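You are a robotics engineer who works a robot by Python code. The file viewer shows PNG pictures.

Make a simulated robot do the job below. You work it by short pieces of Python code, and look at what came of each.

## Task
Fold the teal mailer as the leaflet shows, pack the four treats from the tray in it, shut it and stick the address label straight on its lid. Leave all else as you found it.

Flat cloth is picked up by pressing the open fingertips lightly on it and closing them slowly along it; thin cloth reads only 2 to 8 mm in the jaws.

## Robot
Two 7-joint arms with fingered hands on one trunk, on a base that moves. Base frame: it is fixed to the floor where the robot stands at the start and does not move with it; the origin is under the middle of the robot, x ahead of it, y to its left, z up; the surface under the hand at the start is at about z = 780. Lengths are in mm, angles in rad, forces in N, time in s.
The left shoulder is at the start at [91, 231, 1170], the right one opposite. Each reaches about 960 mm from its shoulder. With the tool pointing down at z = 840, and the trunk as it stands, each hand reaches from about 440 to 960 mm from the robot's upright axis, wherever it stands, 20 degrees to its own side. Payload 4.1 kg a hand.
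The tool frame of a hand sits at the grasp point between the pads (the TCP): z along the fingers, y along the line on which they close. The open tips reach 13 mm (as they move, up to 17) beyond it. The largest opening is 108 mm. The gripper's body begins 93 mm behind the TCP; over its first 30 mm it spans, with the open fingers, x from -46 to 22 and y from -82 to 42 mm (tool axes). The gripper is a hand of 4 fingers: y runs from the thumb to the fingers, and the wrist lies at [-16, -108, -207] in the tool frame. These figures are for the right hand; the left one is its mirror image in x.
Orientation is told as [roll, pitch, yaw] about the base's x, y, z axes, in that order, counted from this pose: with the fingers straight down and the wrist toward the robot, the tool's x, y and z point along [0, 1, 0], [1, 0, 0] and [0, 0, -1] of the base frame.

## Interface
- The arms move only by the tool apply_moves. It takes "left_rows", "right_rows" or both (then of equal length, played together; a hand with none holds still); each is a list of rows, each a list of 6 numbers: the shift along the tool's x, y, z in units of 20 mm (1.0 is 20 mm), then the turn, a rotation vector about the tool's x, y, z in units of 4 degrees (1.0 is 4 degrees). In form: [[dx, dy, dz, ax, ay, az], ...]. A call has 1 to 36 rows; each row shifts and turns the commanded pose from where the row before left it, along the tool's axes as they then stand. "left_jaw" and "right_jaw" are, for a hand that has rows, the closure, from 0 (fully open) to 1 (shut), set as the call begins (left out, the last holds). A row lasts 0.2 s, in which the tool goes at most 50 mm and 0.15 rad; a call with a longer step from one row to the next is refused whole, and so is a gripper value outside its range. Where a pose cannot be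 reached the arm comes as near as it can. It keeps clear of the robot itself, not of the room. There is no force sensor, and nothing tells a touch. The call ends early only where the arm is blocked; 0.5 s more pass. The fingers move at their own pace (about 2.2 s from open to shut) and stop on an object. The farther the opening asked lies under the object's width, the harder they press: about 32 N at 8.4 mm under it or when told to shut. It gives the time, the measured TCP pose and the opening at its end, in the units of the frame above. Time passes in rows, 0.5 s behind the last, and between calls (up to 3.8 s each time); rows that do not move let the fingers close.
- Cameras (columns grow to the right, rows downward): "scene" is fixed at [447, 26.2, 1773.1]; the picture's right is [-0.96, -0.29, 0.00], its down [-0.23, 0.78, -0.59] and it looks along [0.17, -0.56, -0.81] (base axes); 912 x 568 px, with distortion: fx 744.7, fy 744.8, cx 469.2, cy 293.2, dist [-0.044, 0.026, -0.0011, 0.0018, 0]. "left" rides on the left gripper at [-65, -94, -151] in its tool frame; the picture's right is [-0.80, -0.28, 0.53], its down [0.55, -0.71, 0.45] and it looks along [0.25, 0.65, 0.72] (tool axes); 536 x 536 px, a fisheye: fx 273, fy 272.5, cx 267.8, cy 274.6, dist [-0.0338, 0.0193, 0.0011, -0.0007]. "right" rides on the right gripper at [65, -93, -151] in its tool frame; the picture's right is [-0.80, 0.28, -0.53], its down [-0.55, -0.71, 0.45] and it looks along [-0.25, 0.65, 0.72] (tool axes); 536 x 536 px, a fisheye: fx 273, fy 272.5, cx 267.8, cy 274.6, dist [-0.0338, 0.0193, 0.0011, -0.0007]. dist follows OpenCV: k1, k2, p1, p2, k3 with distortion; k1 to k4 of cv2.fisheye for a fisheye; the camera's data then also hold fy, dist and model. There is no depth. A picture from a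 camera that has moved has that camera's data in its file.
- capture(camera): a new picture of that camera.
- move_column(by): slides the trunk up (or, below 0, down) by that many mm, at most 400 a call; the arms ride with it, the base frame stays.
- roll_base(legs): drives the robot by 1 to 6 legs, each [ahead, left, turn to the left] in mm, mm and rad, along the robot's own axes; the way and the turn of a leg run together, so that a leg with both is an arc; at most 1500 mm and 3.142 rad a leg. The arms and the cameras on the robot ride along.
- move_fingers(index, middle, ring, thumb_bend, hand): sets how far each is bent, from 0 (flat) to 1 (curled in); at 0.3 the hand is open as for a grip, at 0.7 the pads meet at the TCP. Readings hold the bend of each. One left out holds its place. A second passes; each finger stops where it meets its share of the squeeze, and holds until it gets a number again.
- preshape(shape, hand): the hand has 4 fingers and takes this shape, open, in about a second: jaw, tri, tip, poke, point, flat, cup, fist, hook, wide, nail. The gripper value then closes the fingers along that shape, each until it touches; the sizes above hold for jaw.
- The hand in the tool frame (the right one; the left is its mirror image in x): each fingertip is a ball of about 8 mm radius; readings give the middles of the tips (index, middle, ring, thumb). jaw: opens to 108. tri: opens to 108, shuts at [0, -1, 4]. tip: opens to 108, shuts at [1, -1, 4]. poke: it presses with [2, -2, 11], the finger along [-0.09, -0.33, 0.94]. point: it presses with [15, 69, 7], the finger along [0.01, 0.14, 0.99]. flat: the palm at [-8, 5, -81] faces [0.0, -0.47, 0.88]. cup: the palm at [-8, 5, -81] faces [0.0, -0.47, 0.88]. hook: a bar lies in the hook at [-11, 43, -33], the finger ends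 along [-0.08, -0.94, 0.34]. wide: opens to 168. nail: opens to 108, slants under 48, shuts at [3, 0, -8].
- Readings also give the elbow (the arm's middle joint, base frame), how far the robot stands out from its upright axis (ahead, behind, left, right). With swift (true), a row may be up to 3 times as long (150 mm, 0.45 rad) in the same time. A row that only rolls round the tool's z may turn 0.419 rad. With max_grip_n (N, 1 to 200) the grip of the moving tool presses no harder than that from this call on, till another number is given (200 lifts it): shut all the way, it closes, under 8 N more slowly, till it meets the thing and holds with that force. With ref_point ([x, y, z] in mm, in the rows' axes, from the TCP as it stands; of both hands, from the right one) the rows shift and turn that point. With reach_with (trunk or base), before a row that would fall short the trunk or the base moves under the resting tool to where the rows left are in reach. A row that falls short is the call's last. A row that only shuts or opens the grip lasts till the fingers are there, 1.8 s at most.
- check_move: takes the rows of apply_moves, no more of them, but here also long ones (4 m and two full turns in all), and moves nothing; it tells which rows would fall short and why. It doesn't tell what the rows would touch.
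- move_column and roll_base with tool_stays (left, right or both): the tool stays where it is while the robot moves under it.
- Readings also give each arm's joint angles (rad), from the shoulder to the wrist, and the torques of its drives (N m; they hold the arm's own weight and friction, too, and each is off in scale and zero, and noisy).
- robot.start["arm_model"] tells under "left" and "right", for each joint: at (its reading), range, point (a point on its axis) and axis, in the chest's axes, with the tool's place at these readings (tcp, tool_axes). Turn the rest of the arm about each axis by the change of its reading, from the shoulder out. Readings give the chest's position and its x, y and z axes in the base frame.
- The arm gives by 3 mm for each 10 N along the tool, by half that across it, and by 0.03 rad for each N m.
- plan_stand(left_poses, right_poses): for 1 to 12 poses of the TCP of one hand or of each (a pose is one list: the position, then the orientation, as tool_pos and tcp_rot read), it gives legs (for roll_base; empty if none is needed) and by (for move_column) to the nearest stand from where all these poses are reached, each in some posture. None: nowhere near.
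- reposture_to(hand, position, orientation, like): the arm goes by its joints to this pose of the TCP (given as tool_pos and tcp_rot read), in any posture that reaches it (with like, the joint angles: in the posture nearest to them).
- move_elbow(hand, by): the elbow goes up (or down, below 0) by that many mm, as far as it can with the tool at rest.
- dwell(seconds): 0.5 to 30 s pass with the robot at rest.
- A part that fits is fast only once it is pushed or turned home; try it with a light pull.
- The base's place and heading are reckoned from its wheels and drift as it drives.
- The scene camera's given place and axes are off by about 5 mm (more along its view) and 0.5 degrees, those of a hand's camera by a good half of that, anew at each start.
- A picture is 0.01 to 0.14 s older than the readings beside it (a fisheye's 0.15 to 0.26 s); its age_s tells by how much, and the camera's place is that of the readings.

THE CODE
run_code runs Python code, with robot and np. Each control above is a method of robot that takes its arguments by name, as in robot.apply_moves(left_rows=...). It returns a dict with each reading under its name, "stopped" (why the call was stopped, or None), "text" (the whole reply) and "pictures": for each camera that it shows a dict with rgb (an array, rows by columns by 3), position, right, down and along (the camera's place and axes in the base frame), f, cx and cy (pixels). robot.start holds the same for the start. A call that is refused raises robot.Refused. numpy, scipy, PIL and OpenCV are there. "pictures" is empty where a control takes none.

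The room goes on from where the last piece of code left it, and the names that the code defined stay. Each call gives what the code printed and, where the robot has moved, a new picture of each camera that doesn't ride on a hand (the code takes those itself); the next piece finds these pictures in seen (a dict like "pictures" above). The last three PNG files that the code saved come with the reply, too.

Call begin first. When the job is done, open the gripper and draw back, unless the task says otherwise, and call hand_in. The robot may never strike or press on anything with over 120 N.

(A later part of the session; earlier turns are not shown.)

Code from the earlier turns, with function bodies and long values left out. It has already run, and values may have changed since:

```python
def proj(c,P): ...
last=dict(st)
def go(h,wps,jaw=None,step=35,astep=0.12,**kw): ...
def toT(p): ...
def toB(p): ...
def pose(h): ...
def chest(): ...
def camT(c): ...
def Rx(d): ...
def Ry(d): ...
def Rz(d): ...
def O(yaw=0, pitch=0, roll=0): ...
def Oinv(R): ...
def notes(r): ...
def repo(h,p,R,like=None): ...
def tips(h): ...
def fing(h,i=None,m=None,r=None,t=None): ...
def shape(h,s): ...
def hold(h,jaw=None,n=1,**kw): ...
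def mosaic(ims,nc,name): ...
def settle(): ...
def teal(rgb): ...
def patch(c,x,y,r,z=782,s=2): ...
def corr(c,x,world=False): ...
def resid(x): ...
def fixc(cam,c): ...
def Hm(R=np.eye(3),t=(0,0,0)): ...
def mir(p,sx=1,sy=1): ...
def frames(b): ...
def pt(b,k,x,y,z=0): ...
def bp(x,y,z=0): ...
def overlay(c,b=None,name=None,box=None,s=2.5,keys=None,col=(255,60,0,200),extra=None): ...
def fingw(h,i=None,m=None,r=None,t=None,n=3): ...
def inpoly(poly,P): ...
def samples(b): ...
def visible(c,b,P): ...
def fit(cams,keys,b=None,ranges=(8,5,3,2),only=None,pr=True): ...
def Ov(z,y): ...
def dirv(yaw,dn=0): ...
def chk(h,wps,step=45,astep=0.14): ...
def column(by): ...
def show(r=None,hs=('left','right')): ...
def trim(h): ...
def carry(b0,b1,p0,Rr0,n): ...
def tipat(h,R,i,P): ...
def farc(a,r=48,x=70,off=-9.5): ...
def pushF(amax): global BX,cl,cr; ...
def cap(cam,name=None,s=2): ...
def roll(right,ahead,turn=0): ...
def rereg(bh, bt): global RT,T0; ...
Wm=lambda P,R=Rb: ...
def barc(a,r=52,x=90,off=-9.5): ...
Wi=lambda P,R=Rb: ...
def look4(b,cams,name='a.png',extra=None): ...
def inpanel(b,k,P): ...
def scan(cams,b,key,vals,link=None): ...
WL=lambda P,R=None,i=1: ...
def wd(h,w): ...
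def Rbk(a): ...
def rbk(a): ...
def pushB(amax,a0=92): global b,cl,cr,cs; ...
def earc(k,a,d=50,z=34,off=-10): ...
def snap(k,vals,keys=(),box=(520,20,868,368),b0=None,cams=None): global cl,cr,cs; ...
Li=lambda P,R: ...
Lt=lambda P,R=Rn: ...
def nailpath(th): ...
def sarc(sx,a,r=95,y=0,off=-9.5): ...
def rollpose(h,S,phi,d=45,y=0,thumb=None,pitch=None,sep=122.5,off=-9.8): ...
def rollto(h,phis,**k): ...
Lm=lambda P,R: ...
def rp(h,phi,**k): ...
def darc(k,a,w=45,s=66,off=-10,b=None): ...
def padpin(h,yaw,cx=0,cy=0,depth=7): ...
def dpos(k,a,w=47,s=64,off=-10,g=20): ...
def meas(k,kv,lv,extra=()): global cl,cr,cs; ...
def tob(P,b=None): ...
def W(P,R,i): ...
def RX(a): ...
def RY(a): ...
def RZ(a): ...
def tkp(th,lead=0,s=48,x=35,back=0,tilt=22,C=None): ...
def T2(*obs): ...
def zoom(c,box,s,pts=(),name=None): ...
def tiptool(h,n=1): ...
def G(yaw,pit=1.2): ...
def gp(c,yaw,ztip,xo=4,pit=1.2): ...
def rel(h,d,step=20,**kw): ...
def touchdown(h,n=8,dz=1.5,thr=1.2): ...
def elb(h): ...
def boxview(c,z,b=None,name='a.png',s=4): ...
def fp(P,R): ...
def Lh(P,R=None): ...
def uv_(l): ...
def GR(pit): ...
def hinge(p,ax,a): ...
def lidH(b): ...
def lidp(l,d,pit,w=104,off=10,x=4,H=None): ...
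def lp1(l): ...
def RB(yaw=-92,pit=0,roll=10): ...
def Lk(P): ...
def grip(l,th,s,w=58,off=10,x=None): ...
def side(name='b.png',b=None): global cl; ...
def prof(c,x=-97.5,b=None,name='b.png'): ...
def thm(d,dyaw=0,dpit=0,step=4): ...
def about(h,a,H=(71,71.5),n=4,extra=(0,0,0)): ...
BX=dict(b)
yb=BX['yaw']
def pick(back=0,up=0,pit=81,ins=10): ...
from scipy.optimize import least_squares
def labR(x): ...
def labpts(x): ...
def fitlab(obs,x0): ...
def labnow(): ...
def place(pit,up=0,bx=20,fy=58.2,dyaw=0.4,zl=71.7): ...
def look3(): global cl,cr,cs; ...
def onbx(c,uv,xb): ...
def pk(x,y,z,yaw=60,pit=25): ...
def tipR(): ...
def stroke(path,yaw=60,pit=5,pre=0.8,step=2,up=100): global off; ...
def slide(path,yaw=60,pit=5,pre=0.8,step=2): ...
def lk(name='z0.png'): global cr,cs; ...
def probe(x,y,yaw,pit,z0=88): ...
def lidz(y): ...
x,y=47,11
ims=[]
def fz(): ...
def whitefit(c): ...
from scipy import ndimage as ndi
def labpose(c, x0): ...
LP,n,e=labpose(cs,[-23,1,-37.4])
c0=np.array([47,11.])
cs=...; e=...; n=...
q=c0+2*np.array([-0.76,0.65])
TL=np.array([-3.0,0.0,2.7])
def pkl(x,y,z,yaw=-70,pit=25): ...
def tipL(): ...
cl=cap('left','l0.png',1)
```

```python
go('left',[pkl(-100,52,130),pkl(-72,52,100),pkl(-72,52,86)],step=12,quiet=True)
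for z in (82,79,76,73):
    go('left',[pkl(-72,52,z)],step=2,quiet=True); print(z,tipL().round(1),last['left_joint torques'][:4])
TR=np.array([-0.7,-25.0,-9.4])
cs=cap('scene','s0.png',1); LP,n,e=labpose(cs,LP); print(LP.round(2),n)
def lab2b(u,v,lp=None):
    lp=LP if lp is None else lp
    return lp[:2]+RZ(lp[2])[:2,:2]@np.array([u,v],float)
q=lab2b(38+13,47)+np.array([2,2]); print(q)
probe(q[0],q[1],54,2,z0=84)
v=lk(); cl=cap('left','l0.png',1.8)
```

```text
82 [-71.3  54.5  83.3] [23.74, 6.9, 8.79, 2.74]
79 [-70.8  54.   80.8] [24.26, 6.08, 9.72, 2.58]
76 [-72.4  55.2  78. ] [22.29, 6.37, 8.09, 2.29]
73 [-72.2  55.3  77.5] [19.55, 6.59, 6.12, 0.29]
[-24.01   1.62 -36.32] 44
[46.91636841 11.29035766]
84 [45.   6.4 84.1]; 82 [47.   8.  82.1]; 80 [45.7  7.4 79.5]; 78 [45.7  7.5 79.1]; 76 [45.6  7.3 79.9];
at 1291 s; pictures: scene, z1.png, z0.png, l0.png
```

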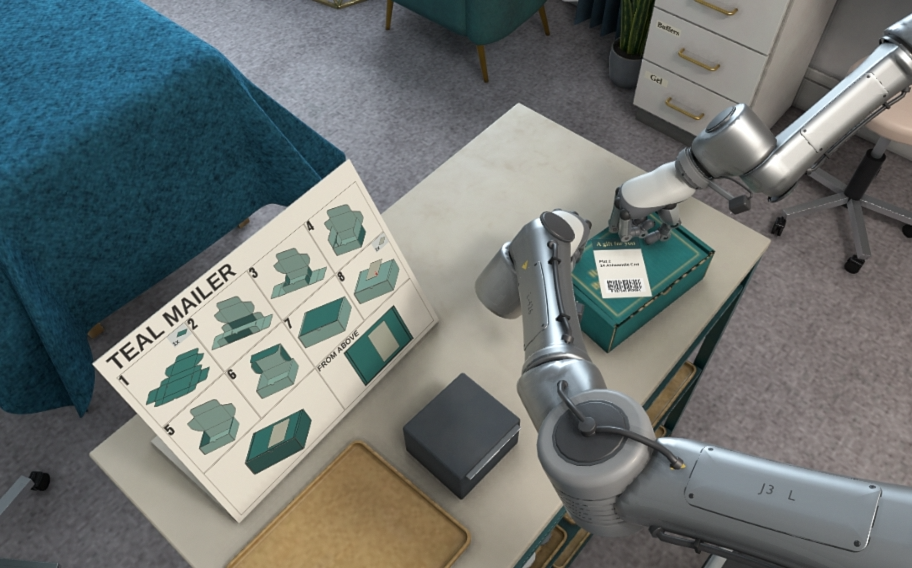

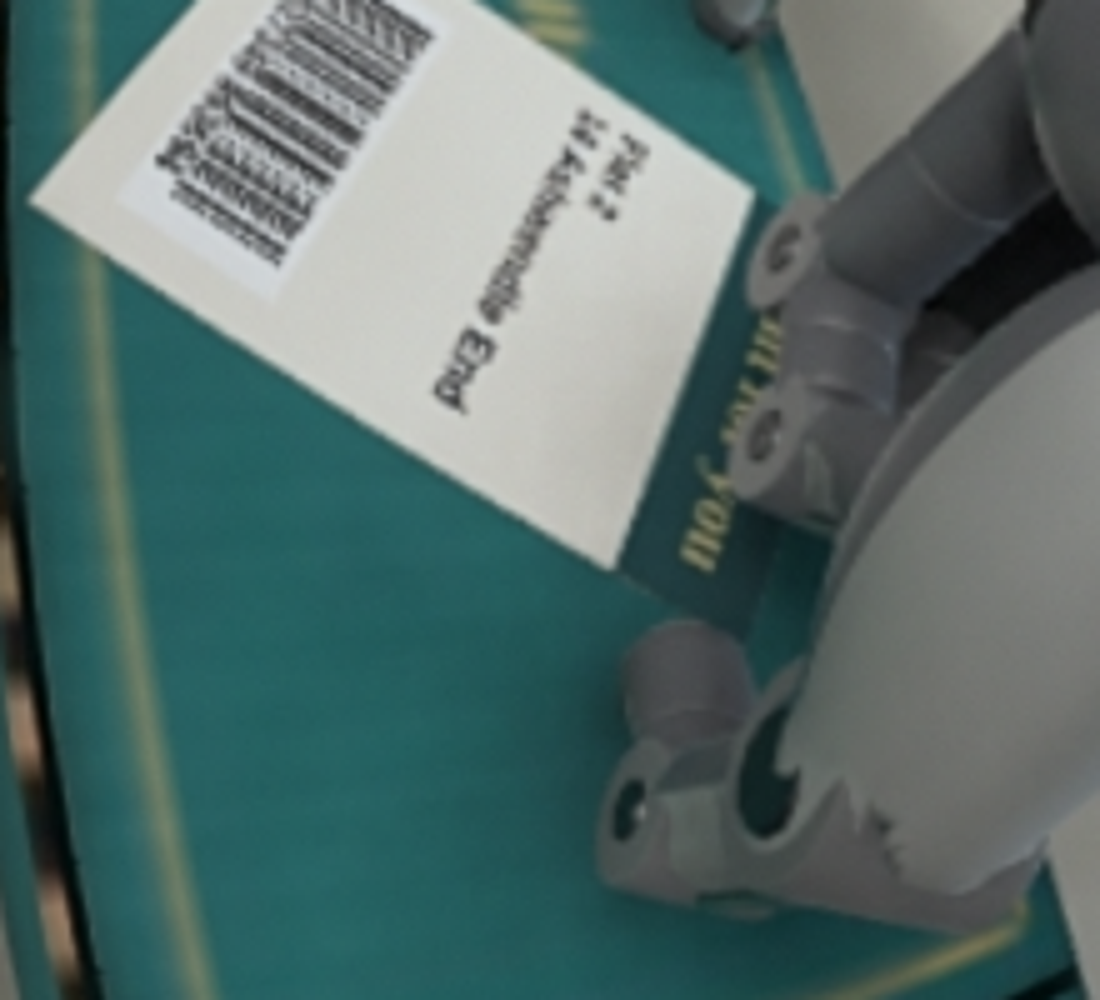

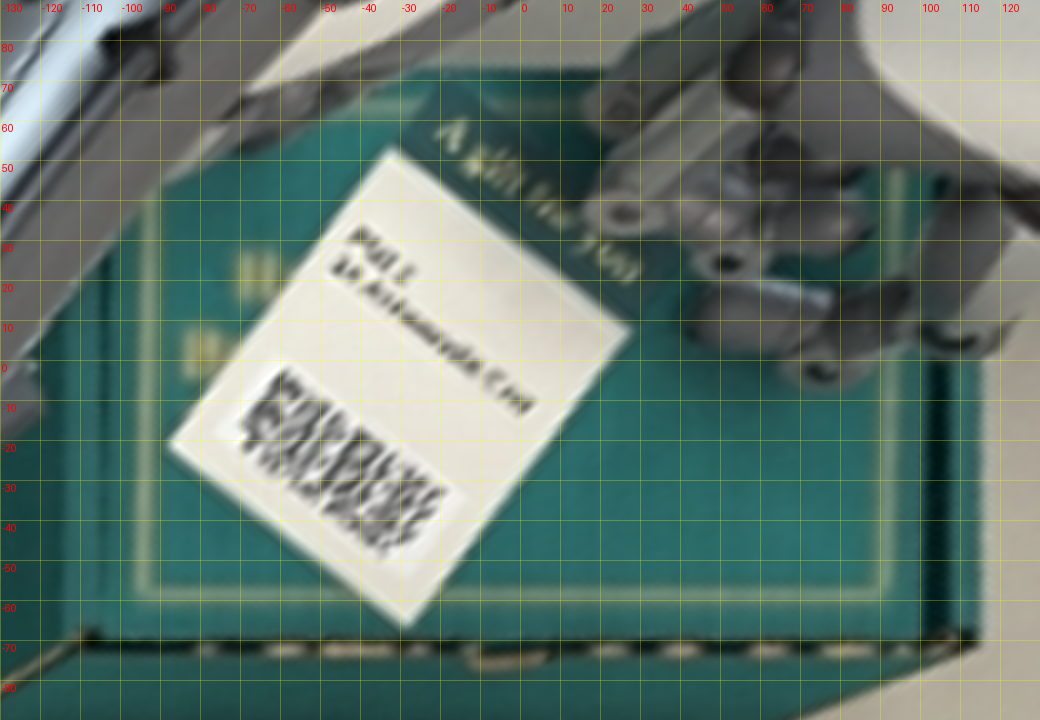

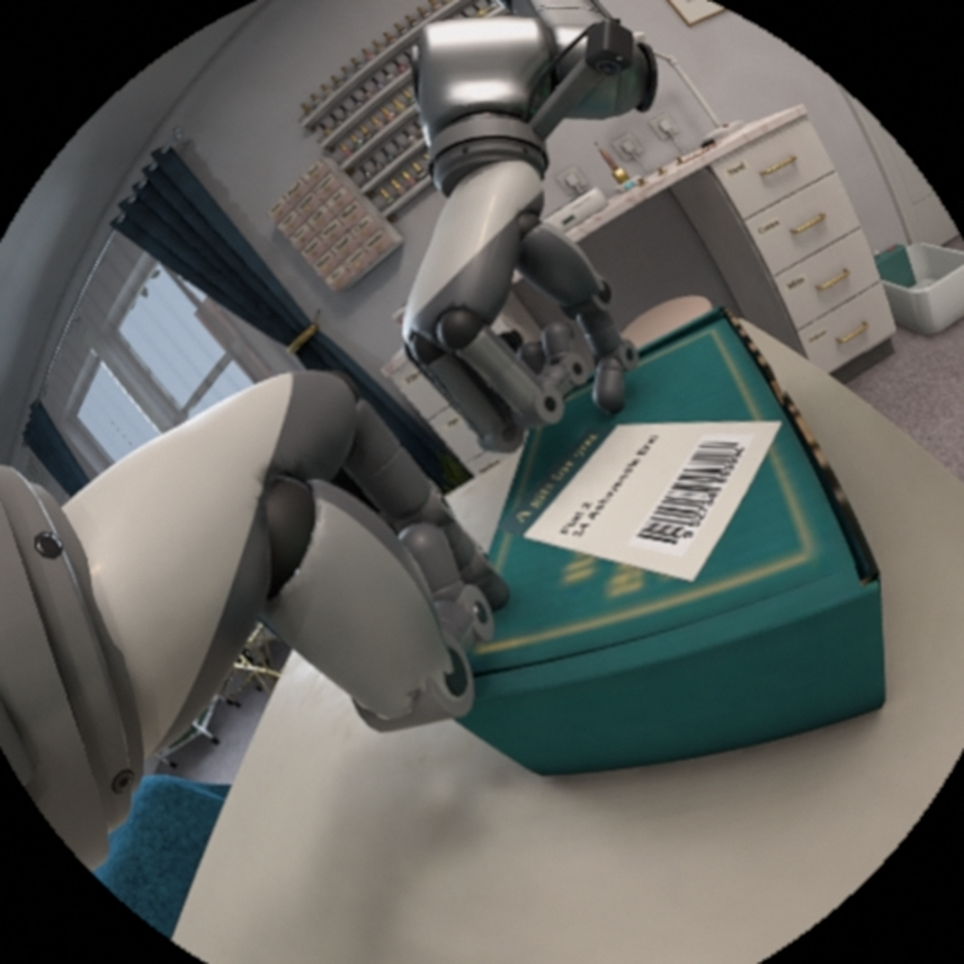

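```python
def framepose(c,x0=(0,2,0)):
    rgb=np.asarray(c['rgb']).astype(float); img=rgb[...,0]
    def pix(P): return np.array([proj(c,bp(p[0],p[1],70.3+0.03*p[1])) for p in P])
    x=np.array(x0,float)
    for it in range(2):
        Rm=RZ(x[2])[:2,:2]; A=[];B=[]
        for n,pts_ in (((-1,0),[(-93,y) for y in np.linspace(-52,52,10)]),((1,0),[(93,y) for y in np.linspace(-52,52,10)]),((0,-1),[(u,-60.3) for u in np.linspace(-85,85,16)]),((0,1),[(u,60.3) for u in np.linspace(-85,85,16)])):
            nn=Rm@np.array(n,float)
            for q in pts_:
                r=Rm@np.array(q); s=np.linspace(-6,6,25); uv=pix([x[:2]+r+nn*k for k in s])
                v=ndi.map_coordinates(img,[uv[:,1],uv[:,0]],order=1); g=ndi.map_coordinates(rgb[...,1],[uv[:,1],uv[:,0]],order=1)
                base=max(v[:3].mean(),v[-3:].mean())
                if v.max()-base<18 or min(g[0]-v[0],g[-1]-v[-1])<25: continue
                w=np.clip(v-base-0.3*(v.max()-base),0,None); d=(w*s).sum()/w.sum()
                A.append([nn[0],nn[1],np.radians(1)*(r[0]*nn[1]-r[1]*nn[0])]); B.append(d)
        A=np.array(A);B=np.array(B)
        r=least_squares(lambda z:np.r_[A@z-B,0.05*z],np.zeros(3),loss='soft_l1',f_scale=0.5); x+=r.x
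    return x,len(B)
FP=np.array([0,2,0.])
def meas(tag=''):
    global cs,LP,FP
    cs=cap('scene','s0.png',1); LP,n,e=labpose(cs,LP); FP,m=framepose(cs,FP)
    r=RZ(-FP[2])[:2,:2]@(LP[:2]-FP[:2]); t=tipR()
    d=RZ(-LP[2])[:2,:2]@(t[:2]-LP[:2])
    print(tag,'tip',t.round(1),'inlab',d.round(1),'label rel lid',r.round(2),round(LP[2]-FP[2],2),n,'lid',FP.round(2),m)
    return np.r_[r,LP[2]-FP[2]]
go('left',[pkl(-72,52,69)],step=2,quiet=True); print(tipL().round(1),last['left_joint torques'][:4])
m0=meas()
c0=q.copy(); ims=[]
for s in (6,10,13,16,19,22):
    q=c0+s*np.array([-0.80,0.60])
    go('right',[pk(q[0],q[1],75.0,54,2)],step=1,quiet=True)
    m=meas(s); print('   ',tiptool('right')[3],last['right_joint torques'][:4])
    cl=cap('left','l0.png',1); ims.append(zoom(cl,(300,190,380,260),6,[],'z2.png'))
    if np.abs(m-m0).max()>1: break
mosaic(ims,3,'m.png'); v=boxview(cs,70,BX,'z0.png',4); mosaic(ims,3,'m.png')
```

```text
[-70.6  55.2  79.2] [15.5, 4.27, 2.6, 0.06]
 tip [45.5  7.1 79.8] inlab [52.8 45.6] label rel lid [-23.56  -0.43] -36.23 44 lid [-0.5   2.02 -0.1 ] 29
6 tip [40.3  9.6 77.6] inlab [47.1 44.6] label rel lid [-23.55  -0.47] -36.25 44 lid [-0.54  2.06 -0.11] 27
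    [ -0.3 -24.1  -9.7] [17.22, 5.36, 5.7, 0.21]
10 tip [37.1 13.7 78.8] inlab [42.8 45.1] label rel lid [-23.6   -0.53] -36.2 44 lid [-0.55  3.16 -0.11] 27
    [  1.3 -25.  -10. ] [17.86, 4.51, 6.22, 1.33]
13 tip [34.1 14.1 78.3] inlab [40.4 43.5] label rel lid [-23.62  -0.47] -36.11 44 lid [-0.57  3.31 -0.1 ] 27
    [ -0.1 -24.6  -9.7] [17.25, 6.19, 5.9, 1.38]
16 tip [32.3 16.1 77.9] inlab [37.8 44.1] label rel lid [-23.65  -0.47] -36.1 44 lid [-0.54  3.31 -0.11] 28
    [ -0.1 -24.6  -9.7] [18.07, 4.6, 5.44, 0.69]
19 tip [28.7 17.1 79.2] inlab [34.4 42.7] label rel lid [-23.57  -0.46] -36.05 44 lid [-0.63  3.32 -0.09] 27
    [ -0.1 -24.6  -9.7] [18.12, 5.93, 5.12, 0.37]
22 tip [26.5 21.  79.7] inlab [30.2 44.5] label rel lid [-23.59  -0.45] -36.11 44 lid [-0.62  3.31 -0.08] 28
    [ -0.1 -24.6  -9.7] [18.63, 6.07, 6.36, -0.07]
at 1299 s; pictures: scene, z2.png, z0.png, m.png
```

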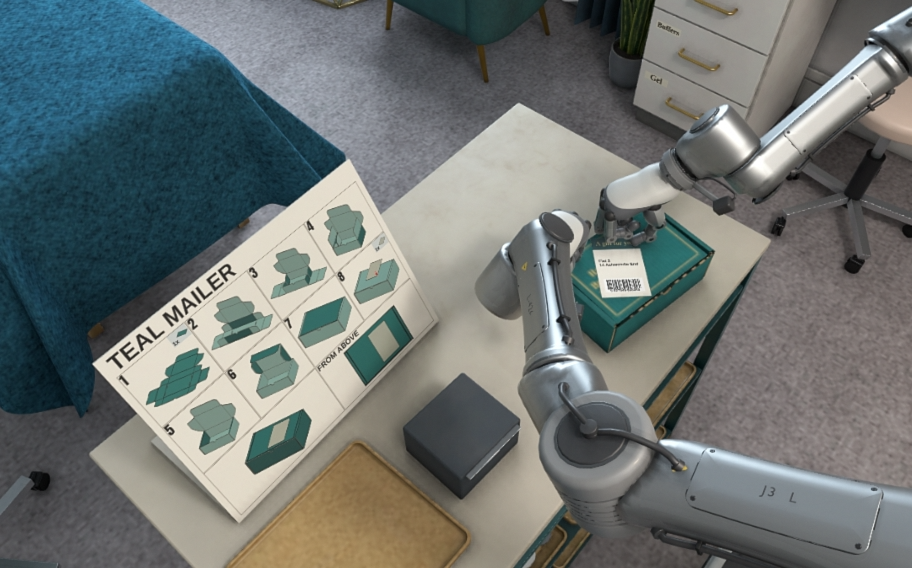

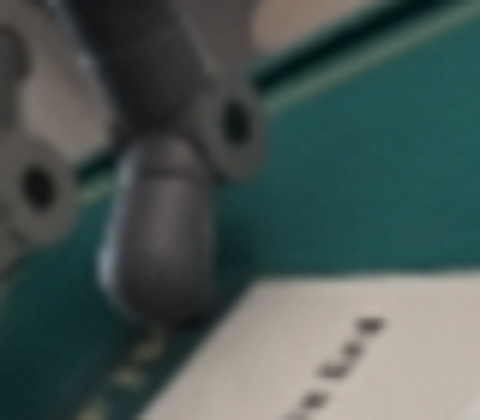

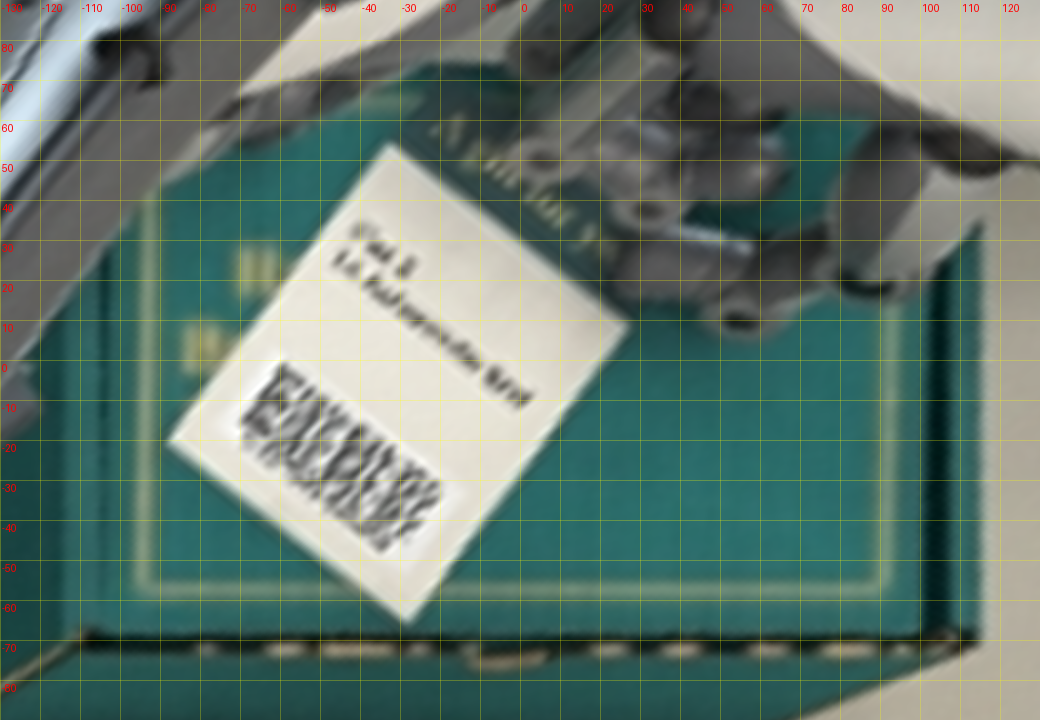

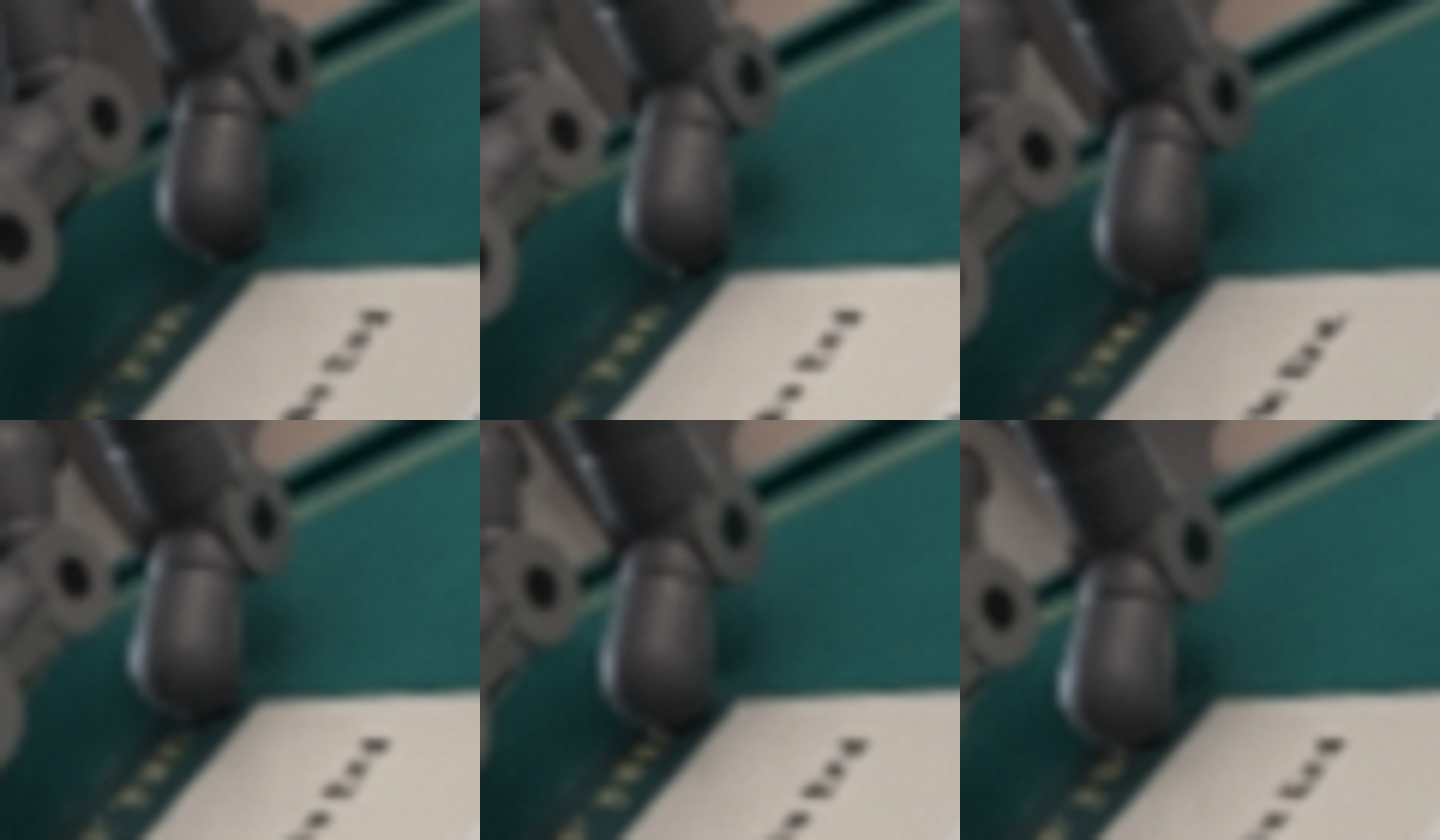

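```python
go('right',[pk(q[0],q[1],90,54,2),pk(45,0,125,60,15)],step=8,quiet=True)
shape('right','poke'); settle()
TR=np.array([3.0,0.0,2.7])
m0=meas()
go('right',[pk(10,8,100,70,20),pk(10,8,86,70,20)],step=10,quiet=True)
print(last['right_joint torques'][:4])
go('right',[pk(10,8,68,70,20)],step=2,quiet=True); print(last['right_joint torques'][:4]); meas('pressed')
for x in (-5,-20,0,20):
    go('right',[pk(x,8,68,70,20)],step=4,quiet=True); m=meas(x); print('   ',tiptool('right')[0],last['right_joint torques'][:4])
    if np.abs(m-m0).max()>1: break
v=lk()
```

```text
tip [ 20.1   6.4 118.8] inlab [33.  29.7] label rel lid [-23.54  -0.41] -36.32 44 lid [-0.61  2.45 -0.1 ] 33
[19.35, 10.28, 8.99, 2.88]
[10.26, 8.21, 0.47, -0.31]
pressed tip [ 9.2  4.6 76.7] inlab [25.3 22. ] label rel lid [-23.54  -0.35] -36.15 41 lid [-0.66  2.12 -0.08] 29
-5 tip [-5.2  7.  78.4] inlab [12. 16.] label rel lid [-23.59  -0.37] -36.13 42 lid [-0.69  1.43 -0.06] 26
    [ 4. -7.  0.] [8.53, 3.3, -1.06, 2.14]
-20 tip [-22.    5.4  75.9] inlab [-0.6  4.7] label rel lid [-23.57  -0.28] -35.91 38 lid [-0.74  1.47 -0.06] 24
    [1.8 4.9 5.2] [11.24, 4.14, 1.4, 1.77]
0 tip [-5.7  4.7 74.7] inlab [12.9 13.8] label rel lid [-23.52  -0.36] -36.13 41 lid [-0.76  1.47 -0.06] 26
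    [ 0.  13.7  6.8] [9.83, 12.74, 0.39, -2.0]
20 tip [12.3  4.3 76.1] inlab [27.7 24.2] label rel lid [-23.54  -0.34] -36.04 42 lid [-0.75  1.43 -0.07] 29
    [1.8 3.  4.7] [8.1, 13.74, -1.62, -3.56]
at 1313 s; pictures: scene, r0.png, z1.png, z0.png
```

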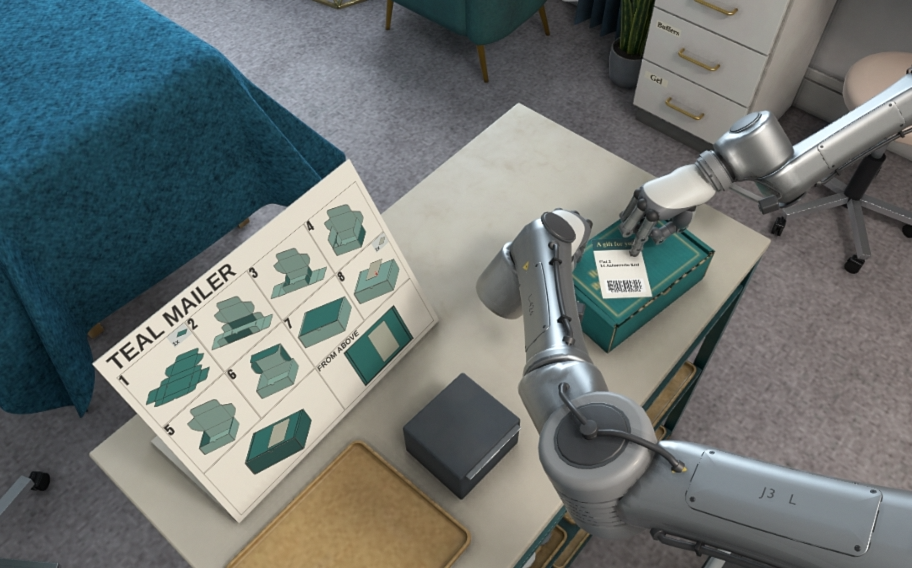

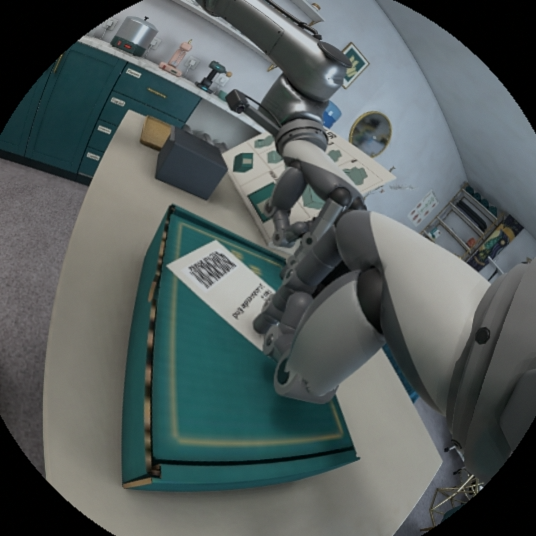

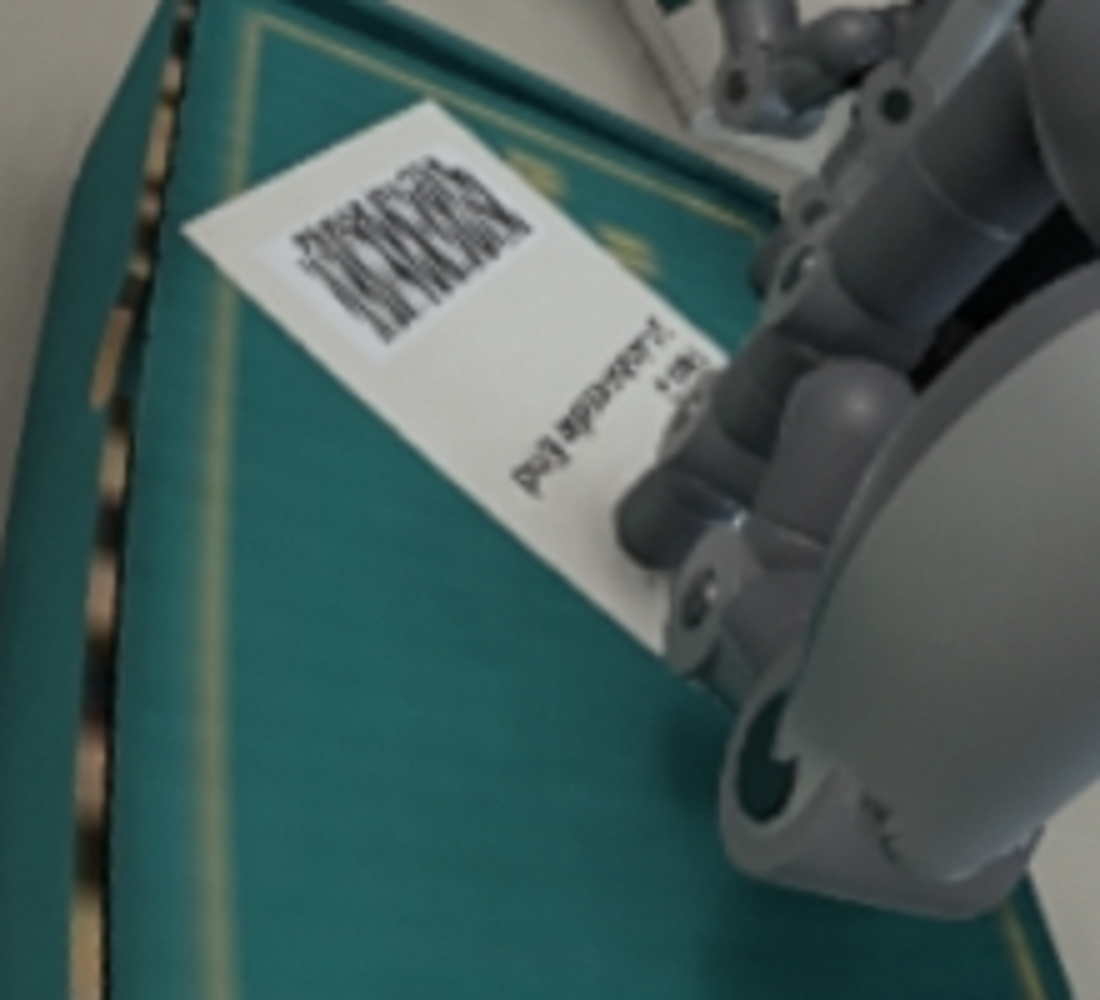

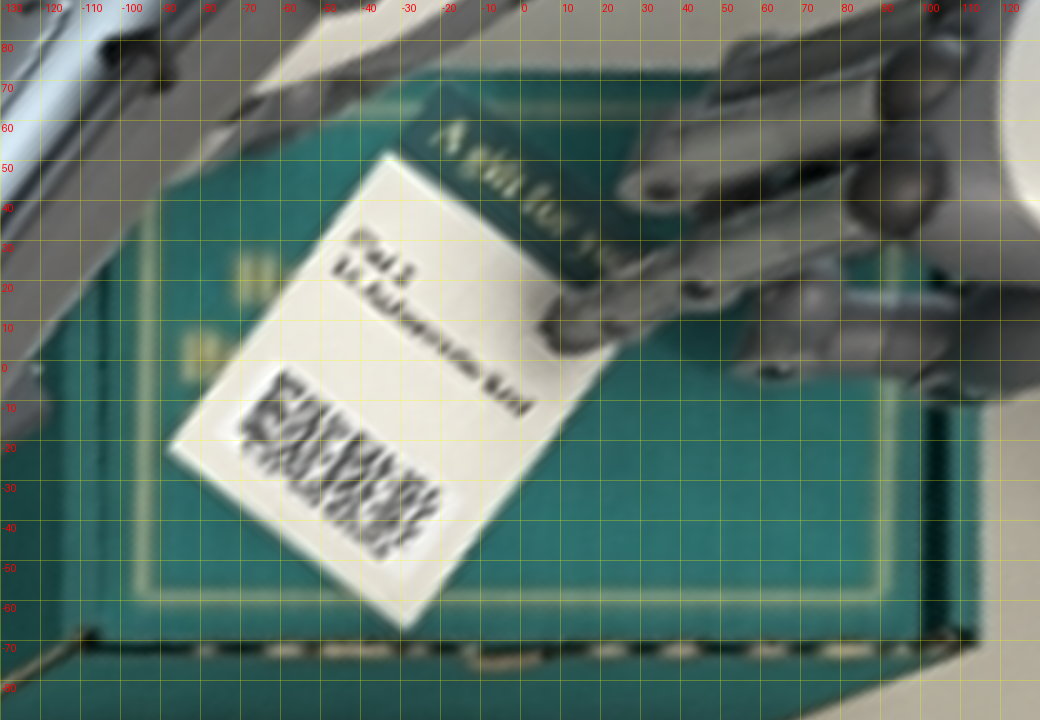

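```python
go('right',[pk(14,8,80,70,20),pk(20,8,95,70,20),pk(55,5,125,54,12)],step=6,quiet=True)
go('left',[pkl(-72,52,88),pkl(-88,50,92,-70,32),pkl(-88,50,80,-70,32)],step=5,quiet=True)
go('left',[pkl(-88,50,69,-70,32)],step=2,quiet=True); print(tipL().round(1))
shape('right','nail'); hold('right',0.7,5,max_grip_n=25)
r=robot.move_fingers(index=0.95,hand='right'); settle()
TR=np.array([-0.7,-25.0,-9.4])
def nailrun(v,pit,zc,ss,yaw=54):
    c0=lab2b(38+12,v)+np.array([2,3])
    go('right',[pk(c0[0],c0[1],100,yaw,pit),pk(c0[0],c0[1],84,yaw,pit)],step=10,quiet=True)
    f0=cap('right','r0.png',1)
    go('right',[pk(c0[0],c0[1],zc,yaw,pit)],step=2,quiet=True)
    m0=meas('down'); ims=[]
    for s in ss:
        q=c0+s*np.array([-0.806,0.592])
        go('right',[pk(q[0],q[1],zc,yaw,pit)],step=1,quiet=True)
        m=meas(s); print('      ',tiptool('right')[3].round(1),last['right_joint torques'][:4])
        cl=cap('left','l0.png',1); u=proj(cl,bp(*lab2b(38,v),76)).round().astype(int)
        ims.append(zoom(cl,(u[0]-25,u[1]-30,u[0]+25,u[1]+20),7,[],'z2.png'))
        if np.abs(m-m0).max()>1: break
    mosaic(ims,4,'m.png'); return q
q=nailrun(45,12,70,(6,9,11,13,15,17,19,21))
```

```text
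[-88.3  51.5  76.1]
down tip [43.7  6.9 76. ] inlab [51.5 44.8] label rel lid [-23.6   -0.41] -36.15 44 lid [-0.77  1.52 -0.08] 32
6 tip [39.   9.7 76.1] inlab [46.6 43.6] label rel lid [-23.58  -0.45] -36.37 44 lid [-0.84  2.78 -0.06] 30
       [  0.6 -21.6 -12.4] [14.4, 5.21, 3.67, 2.08]
9 tip [37.5 10.9 76. ] inlab [45.2 43.1] label rel lid [-23.57  -0.43] -36.14 44 lid [-0.86  3.19 -0.05] 30
       [  0.1 -23.  -11.5] [15.01, 3.95, 3.95, 2.2]
11 tip [38.4 12.7 77. ] inlab [45.1 44.8] label rel lid [-23.61  -0.47] -36.06 44 lid [-0.86  3.59 -0.08] 30
       [  0.6 -23.7 -11.3] [15.81, 3.58, 4.89, 2.24]
13 tip [36.7 14.7 77. ] inlab [43.5 44.4] label rel lid [-23.64  -0.5 ] -36.13 44 lid [-0.93  4.99 -0.06] 28
       [  0.6 -23.7 -11.3] [15.42, 0.78, 4.44, 2.5]
15 tip [35.9 15.8 77. ] inlab [42.5 44.4] label rel lid [-23.62  -0.53] -36.06 44 lid [-0.98  5.5  -0.06] 29
       [  0.2 -25.4  -9.7] [15.32, -0.77, 4.41, 2.85]
17 tip [34.9 16.8 77.8] inlab [45.1 43.9] label rel lid [-23.64  -0.6 ] -36.04 44 lid [-3.7   8.26  0.23] 28
       [ -0.5 -24.3 -11.1] [14.85, 1.24, 4.71, 2.75]
19 tip [33.9 20.  76.7] inlab [43.4 45. ] label rel lid [-23.74  -0.56] -35.86 44 lid [-3.8   9.42  0.22] 27
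       [ -0.3 -24.3 -10.5] [15.17, -0.68, 4.18, 3.09]
21 tip [28.6 19.2 77.5] inlab [42.5 42.4] label rel lid [-23.64  -0.5 ] -36.09 44 lid [-7.04 10.27  0.37] 27
       [ -0.3 -24.3 -10.5] [15.44, 0.8, 5.26, 2.85]
at 1337 s; pictures: scene, l0.png, z2.png, m.png
```

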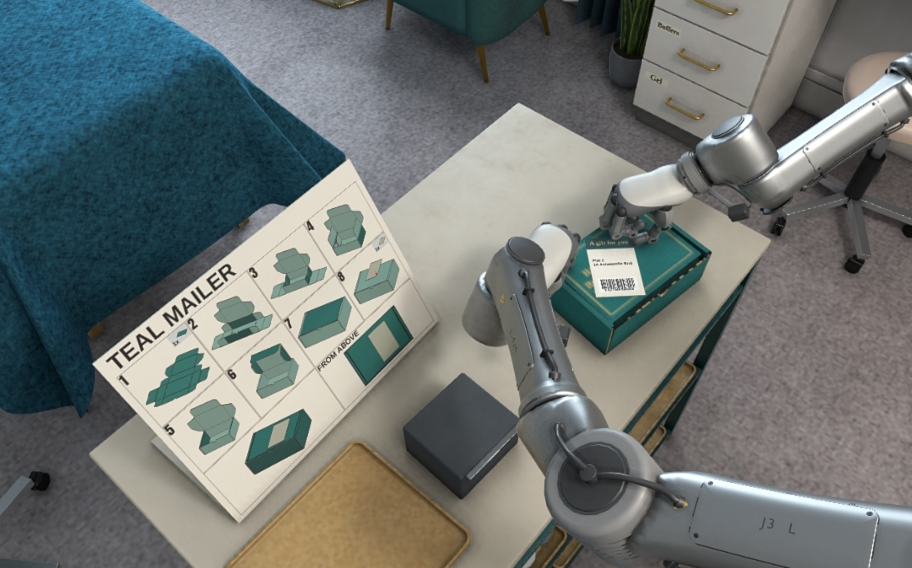

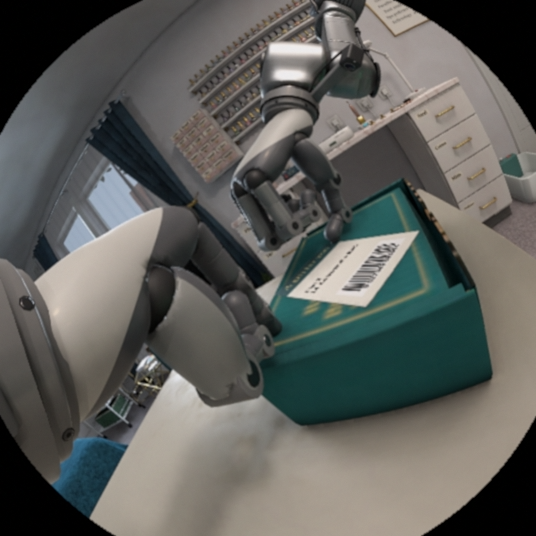

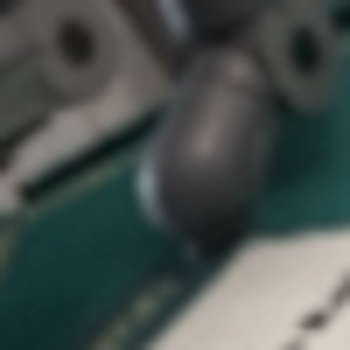

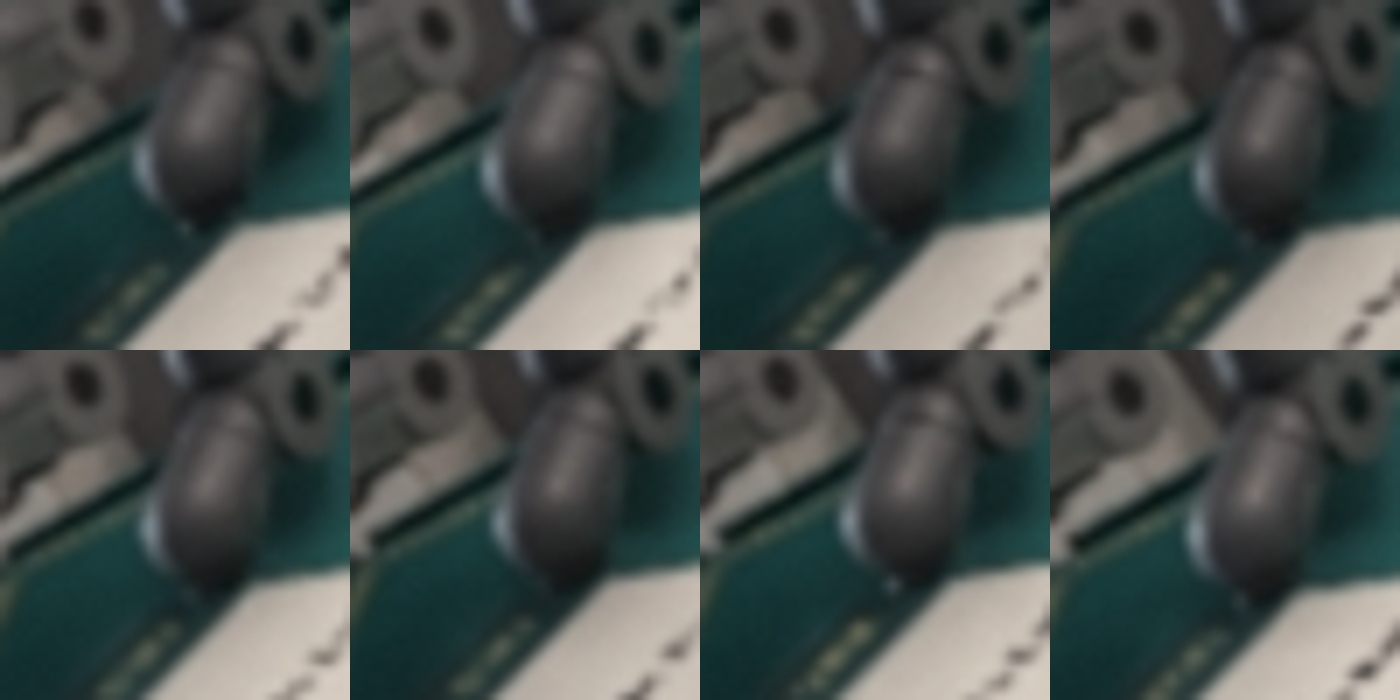

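```python
q2=q-10*np.array([-0.806,0.592])
go('right',[pk(q2[0],q2[1],76,54,12),pk(q2[0],q2[1],95,54,12),pk(90,10,140,60,15)],step=5,quiet=True)
go('left',[pkl(-88,50,85,-70,32),pkl(-100,50,120,-70,32),(bp(-170,30,150),O(yb-65,40))],step=8,quiet=True)
meas()
cl=cap('left','l0.png',1); cr=cap('right','r0.png',1)
zoom(cl,(290,200,500,420),5,[],'z2.png'); zoom(cr,(50,190,300,480),4,[],'z1.png'); v=boxview(cs,70,BX,'z0.png',4)
```

```text
tip [ 87.8   6.8 138.1] inlab [97.5 64.2] label rel lid [-23.57   0.13] -36.28 44 lid [-5.34 11.02  0.99] 48
at 1346 s; pictures: scene, z2.png, z1.png, z0.png
```

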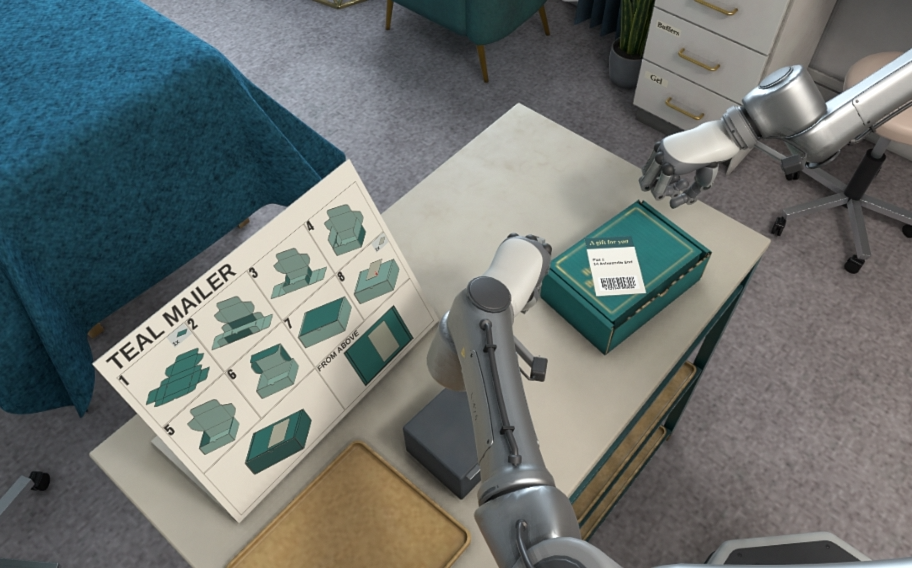

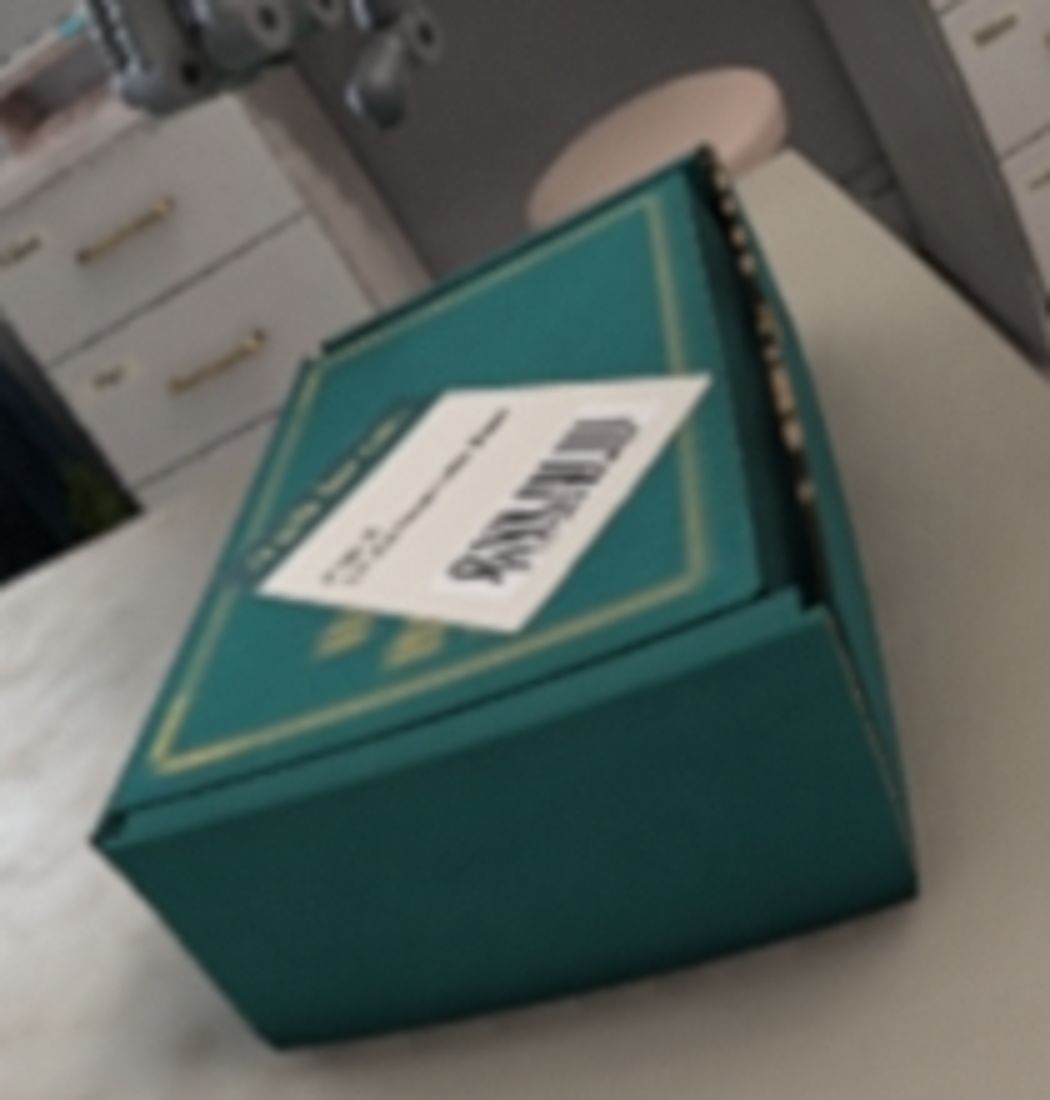

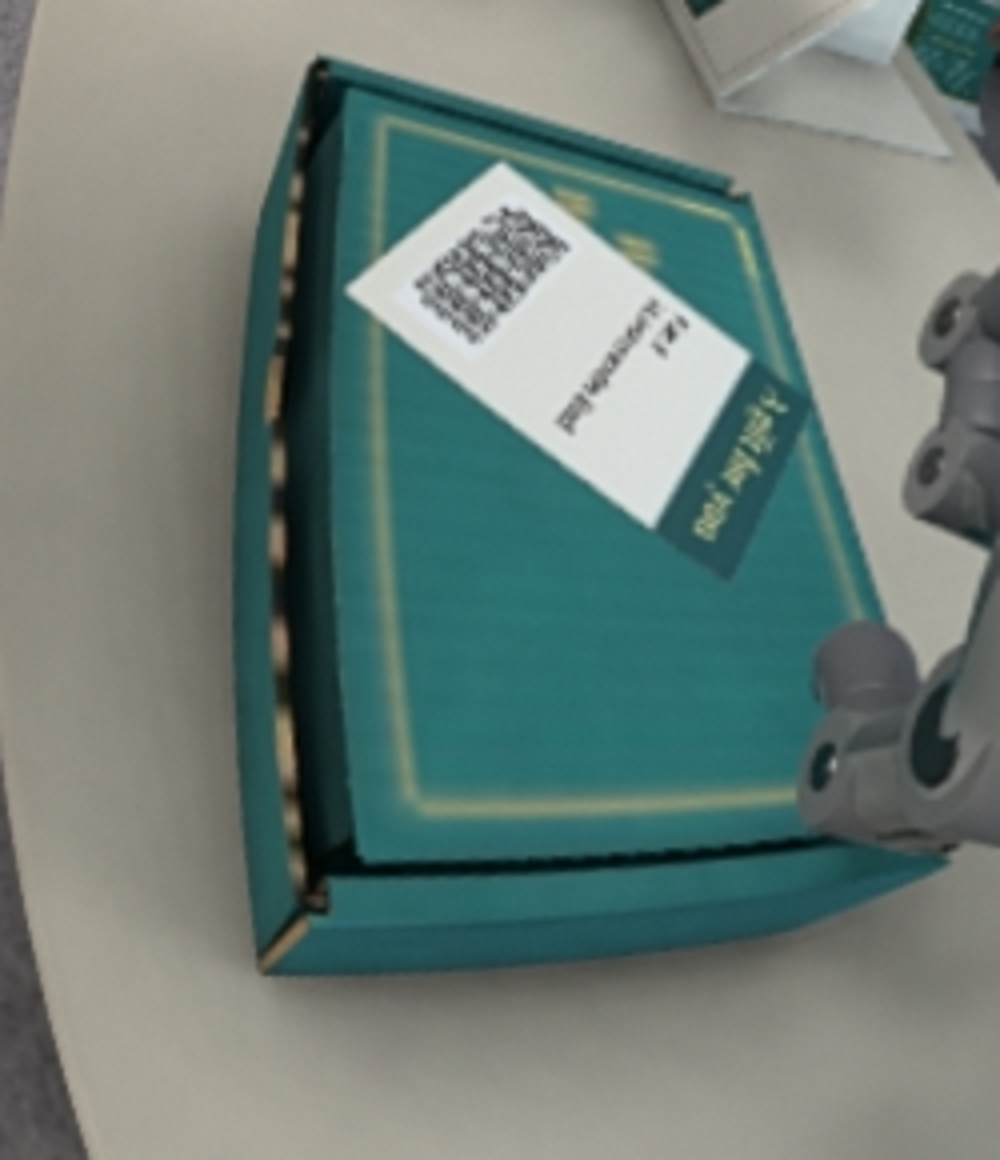

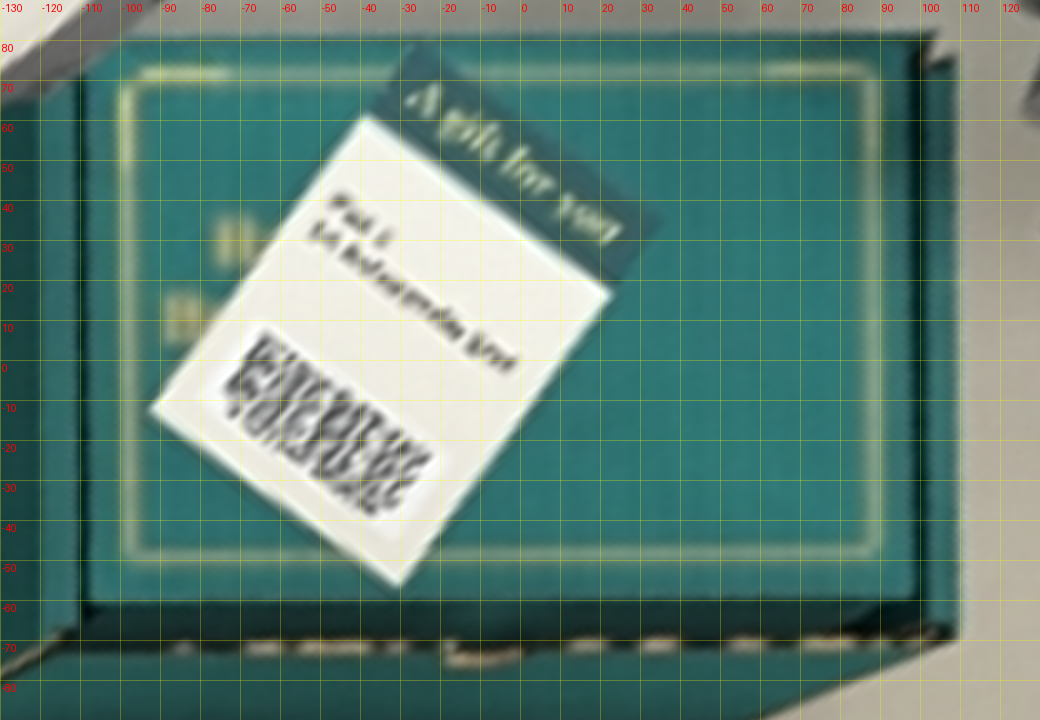

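```python
shape('right','poke'); settle()
TR=np.array([3.0,0.0,2.7])
go('right',[pk(10,58,110,60,15),pk(10,58,88,60,15)],step=12,quiet=True)
go('right',[pk(10,58,71,60,15)],step=2,quiet=True); meas('down')
for y in (50,44,38):
    go('right',[pk(10,y,70.5,60,15)],step=2,quiet=True); meas(y)
go('right',[pk(10,40,90,60,15),pk(70,20,140,60,15)],step=6,quiet=True); meas('up')
cl=cap('left','l0.png',1); cr=cap('right','r0.png',1)
zoom(cl,(290,200,500,420),5,[],'z2.png'); zoom(cr,(50,190,300,480),4,[],'z1.png'); v=boxview(cs,70,BX,'z0.png',4)
```

```text
down tip [ 6.8 55.7 77.9] inlab [ 3.3 59.3] label rel lid [-23.56  -0.41] -36.18 44 lid [-6.96 10.04  0.43] 38
50 tip [ 7.4 50.2 79.4] inlab [ 4.8 58.1] label rel lid [-23.55  -0.35] -36.07 44 lid [-6.76  6.34  0.4 ] 38
44 tip [ 8.7 45.5 78.1] inlab [ 6.1 58.3] label rel lid [-23.6   -0.42] -36.1 44 lid [-6.66  2.33  0.39] 38
38 tip [ 8.1 38.7 78.6] inlab [ 9.4 52.5] label rel lid [-23.6   -0.44] -36.24 44 lid [-6.66  2.3   0.39] 40
up tip [ 68.   16.  138.4] inlab [71.2 69.1] label rel lid [-23.59  -0.39] -36.24 44 lid [-6.67  2.27  0.39] 48
at 1360 s; pictures: scene, z2.png, z1.png, z0.png
```

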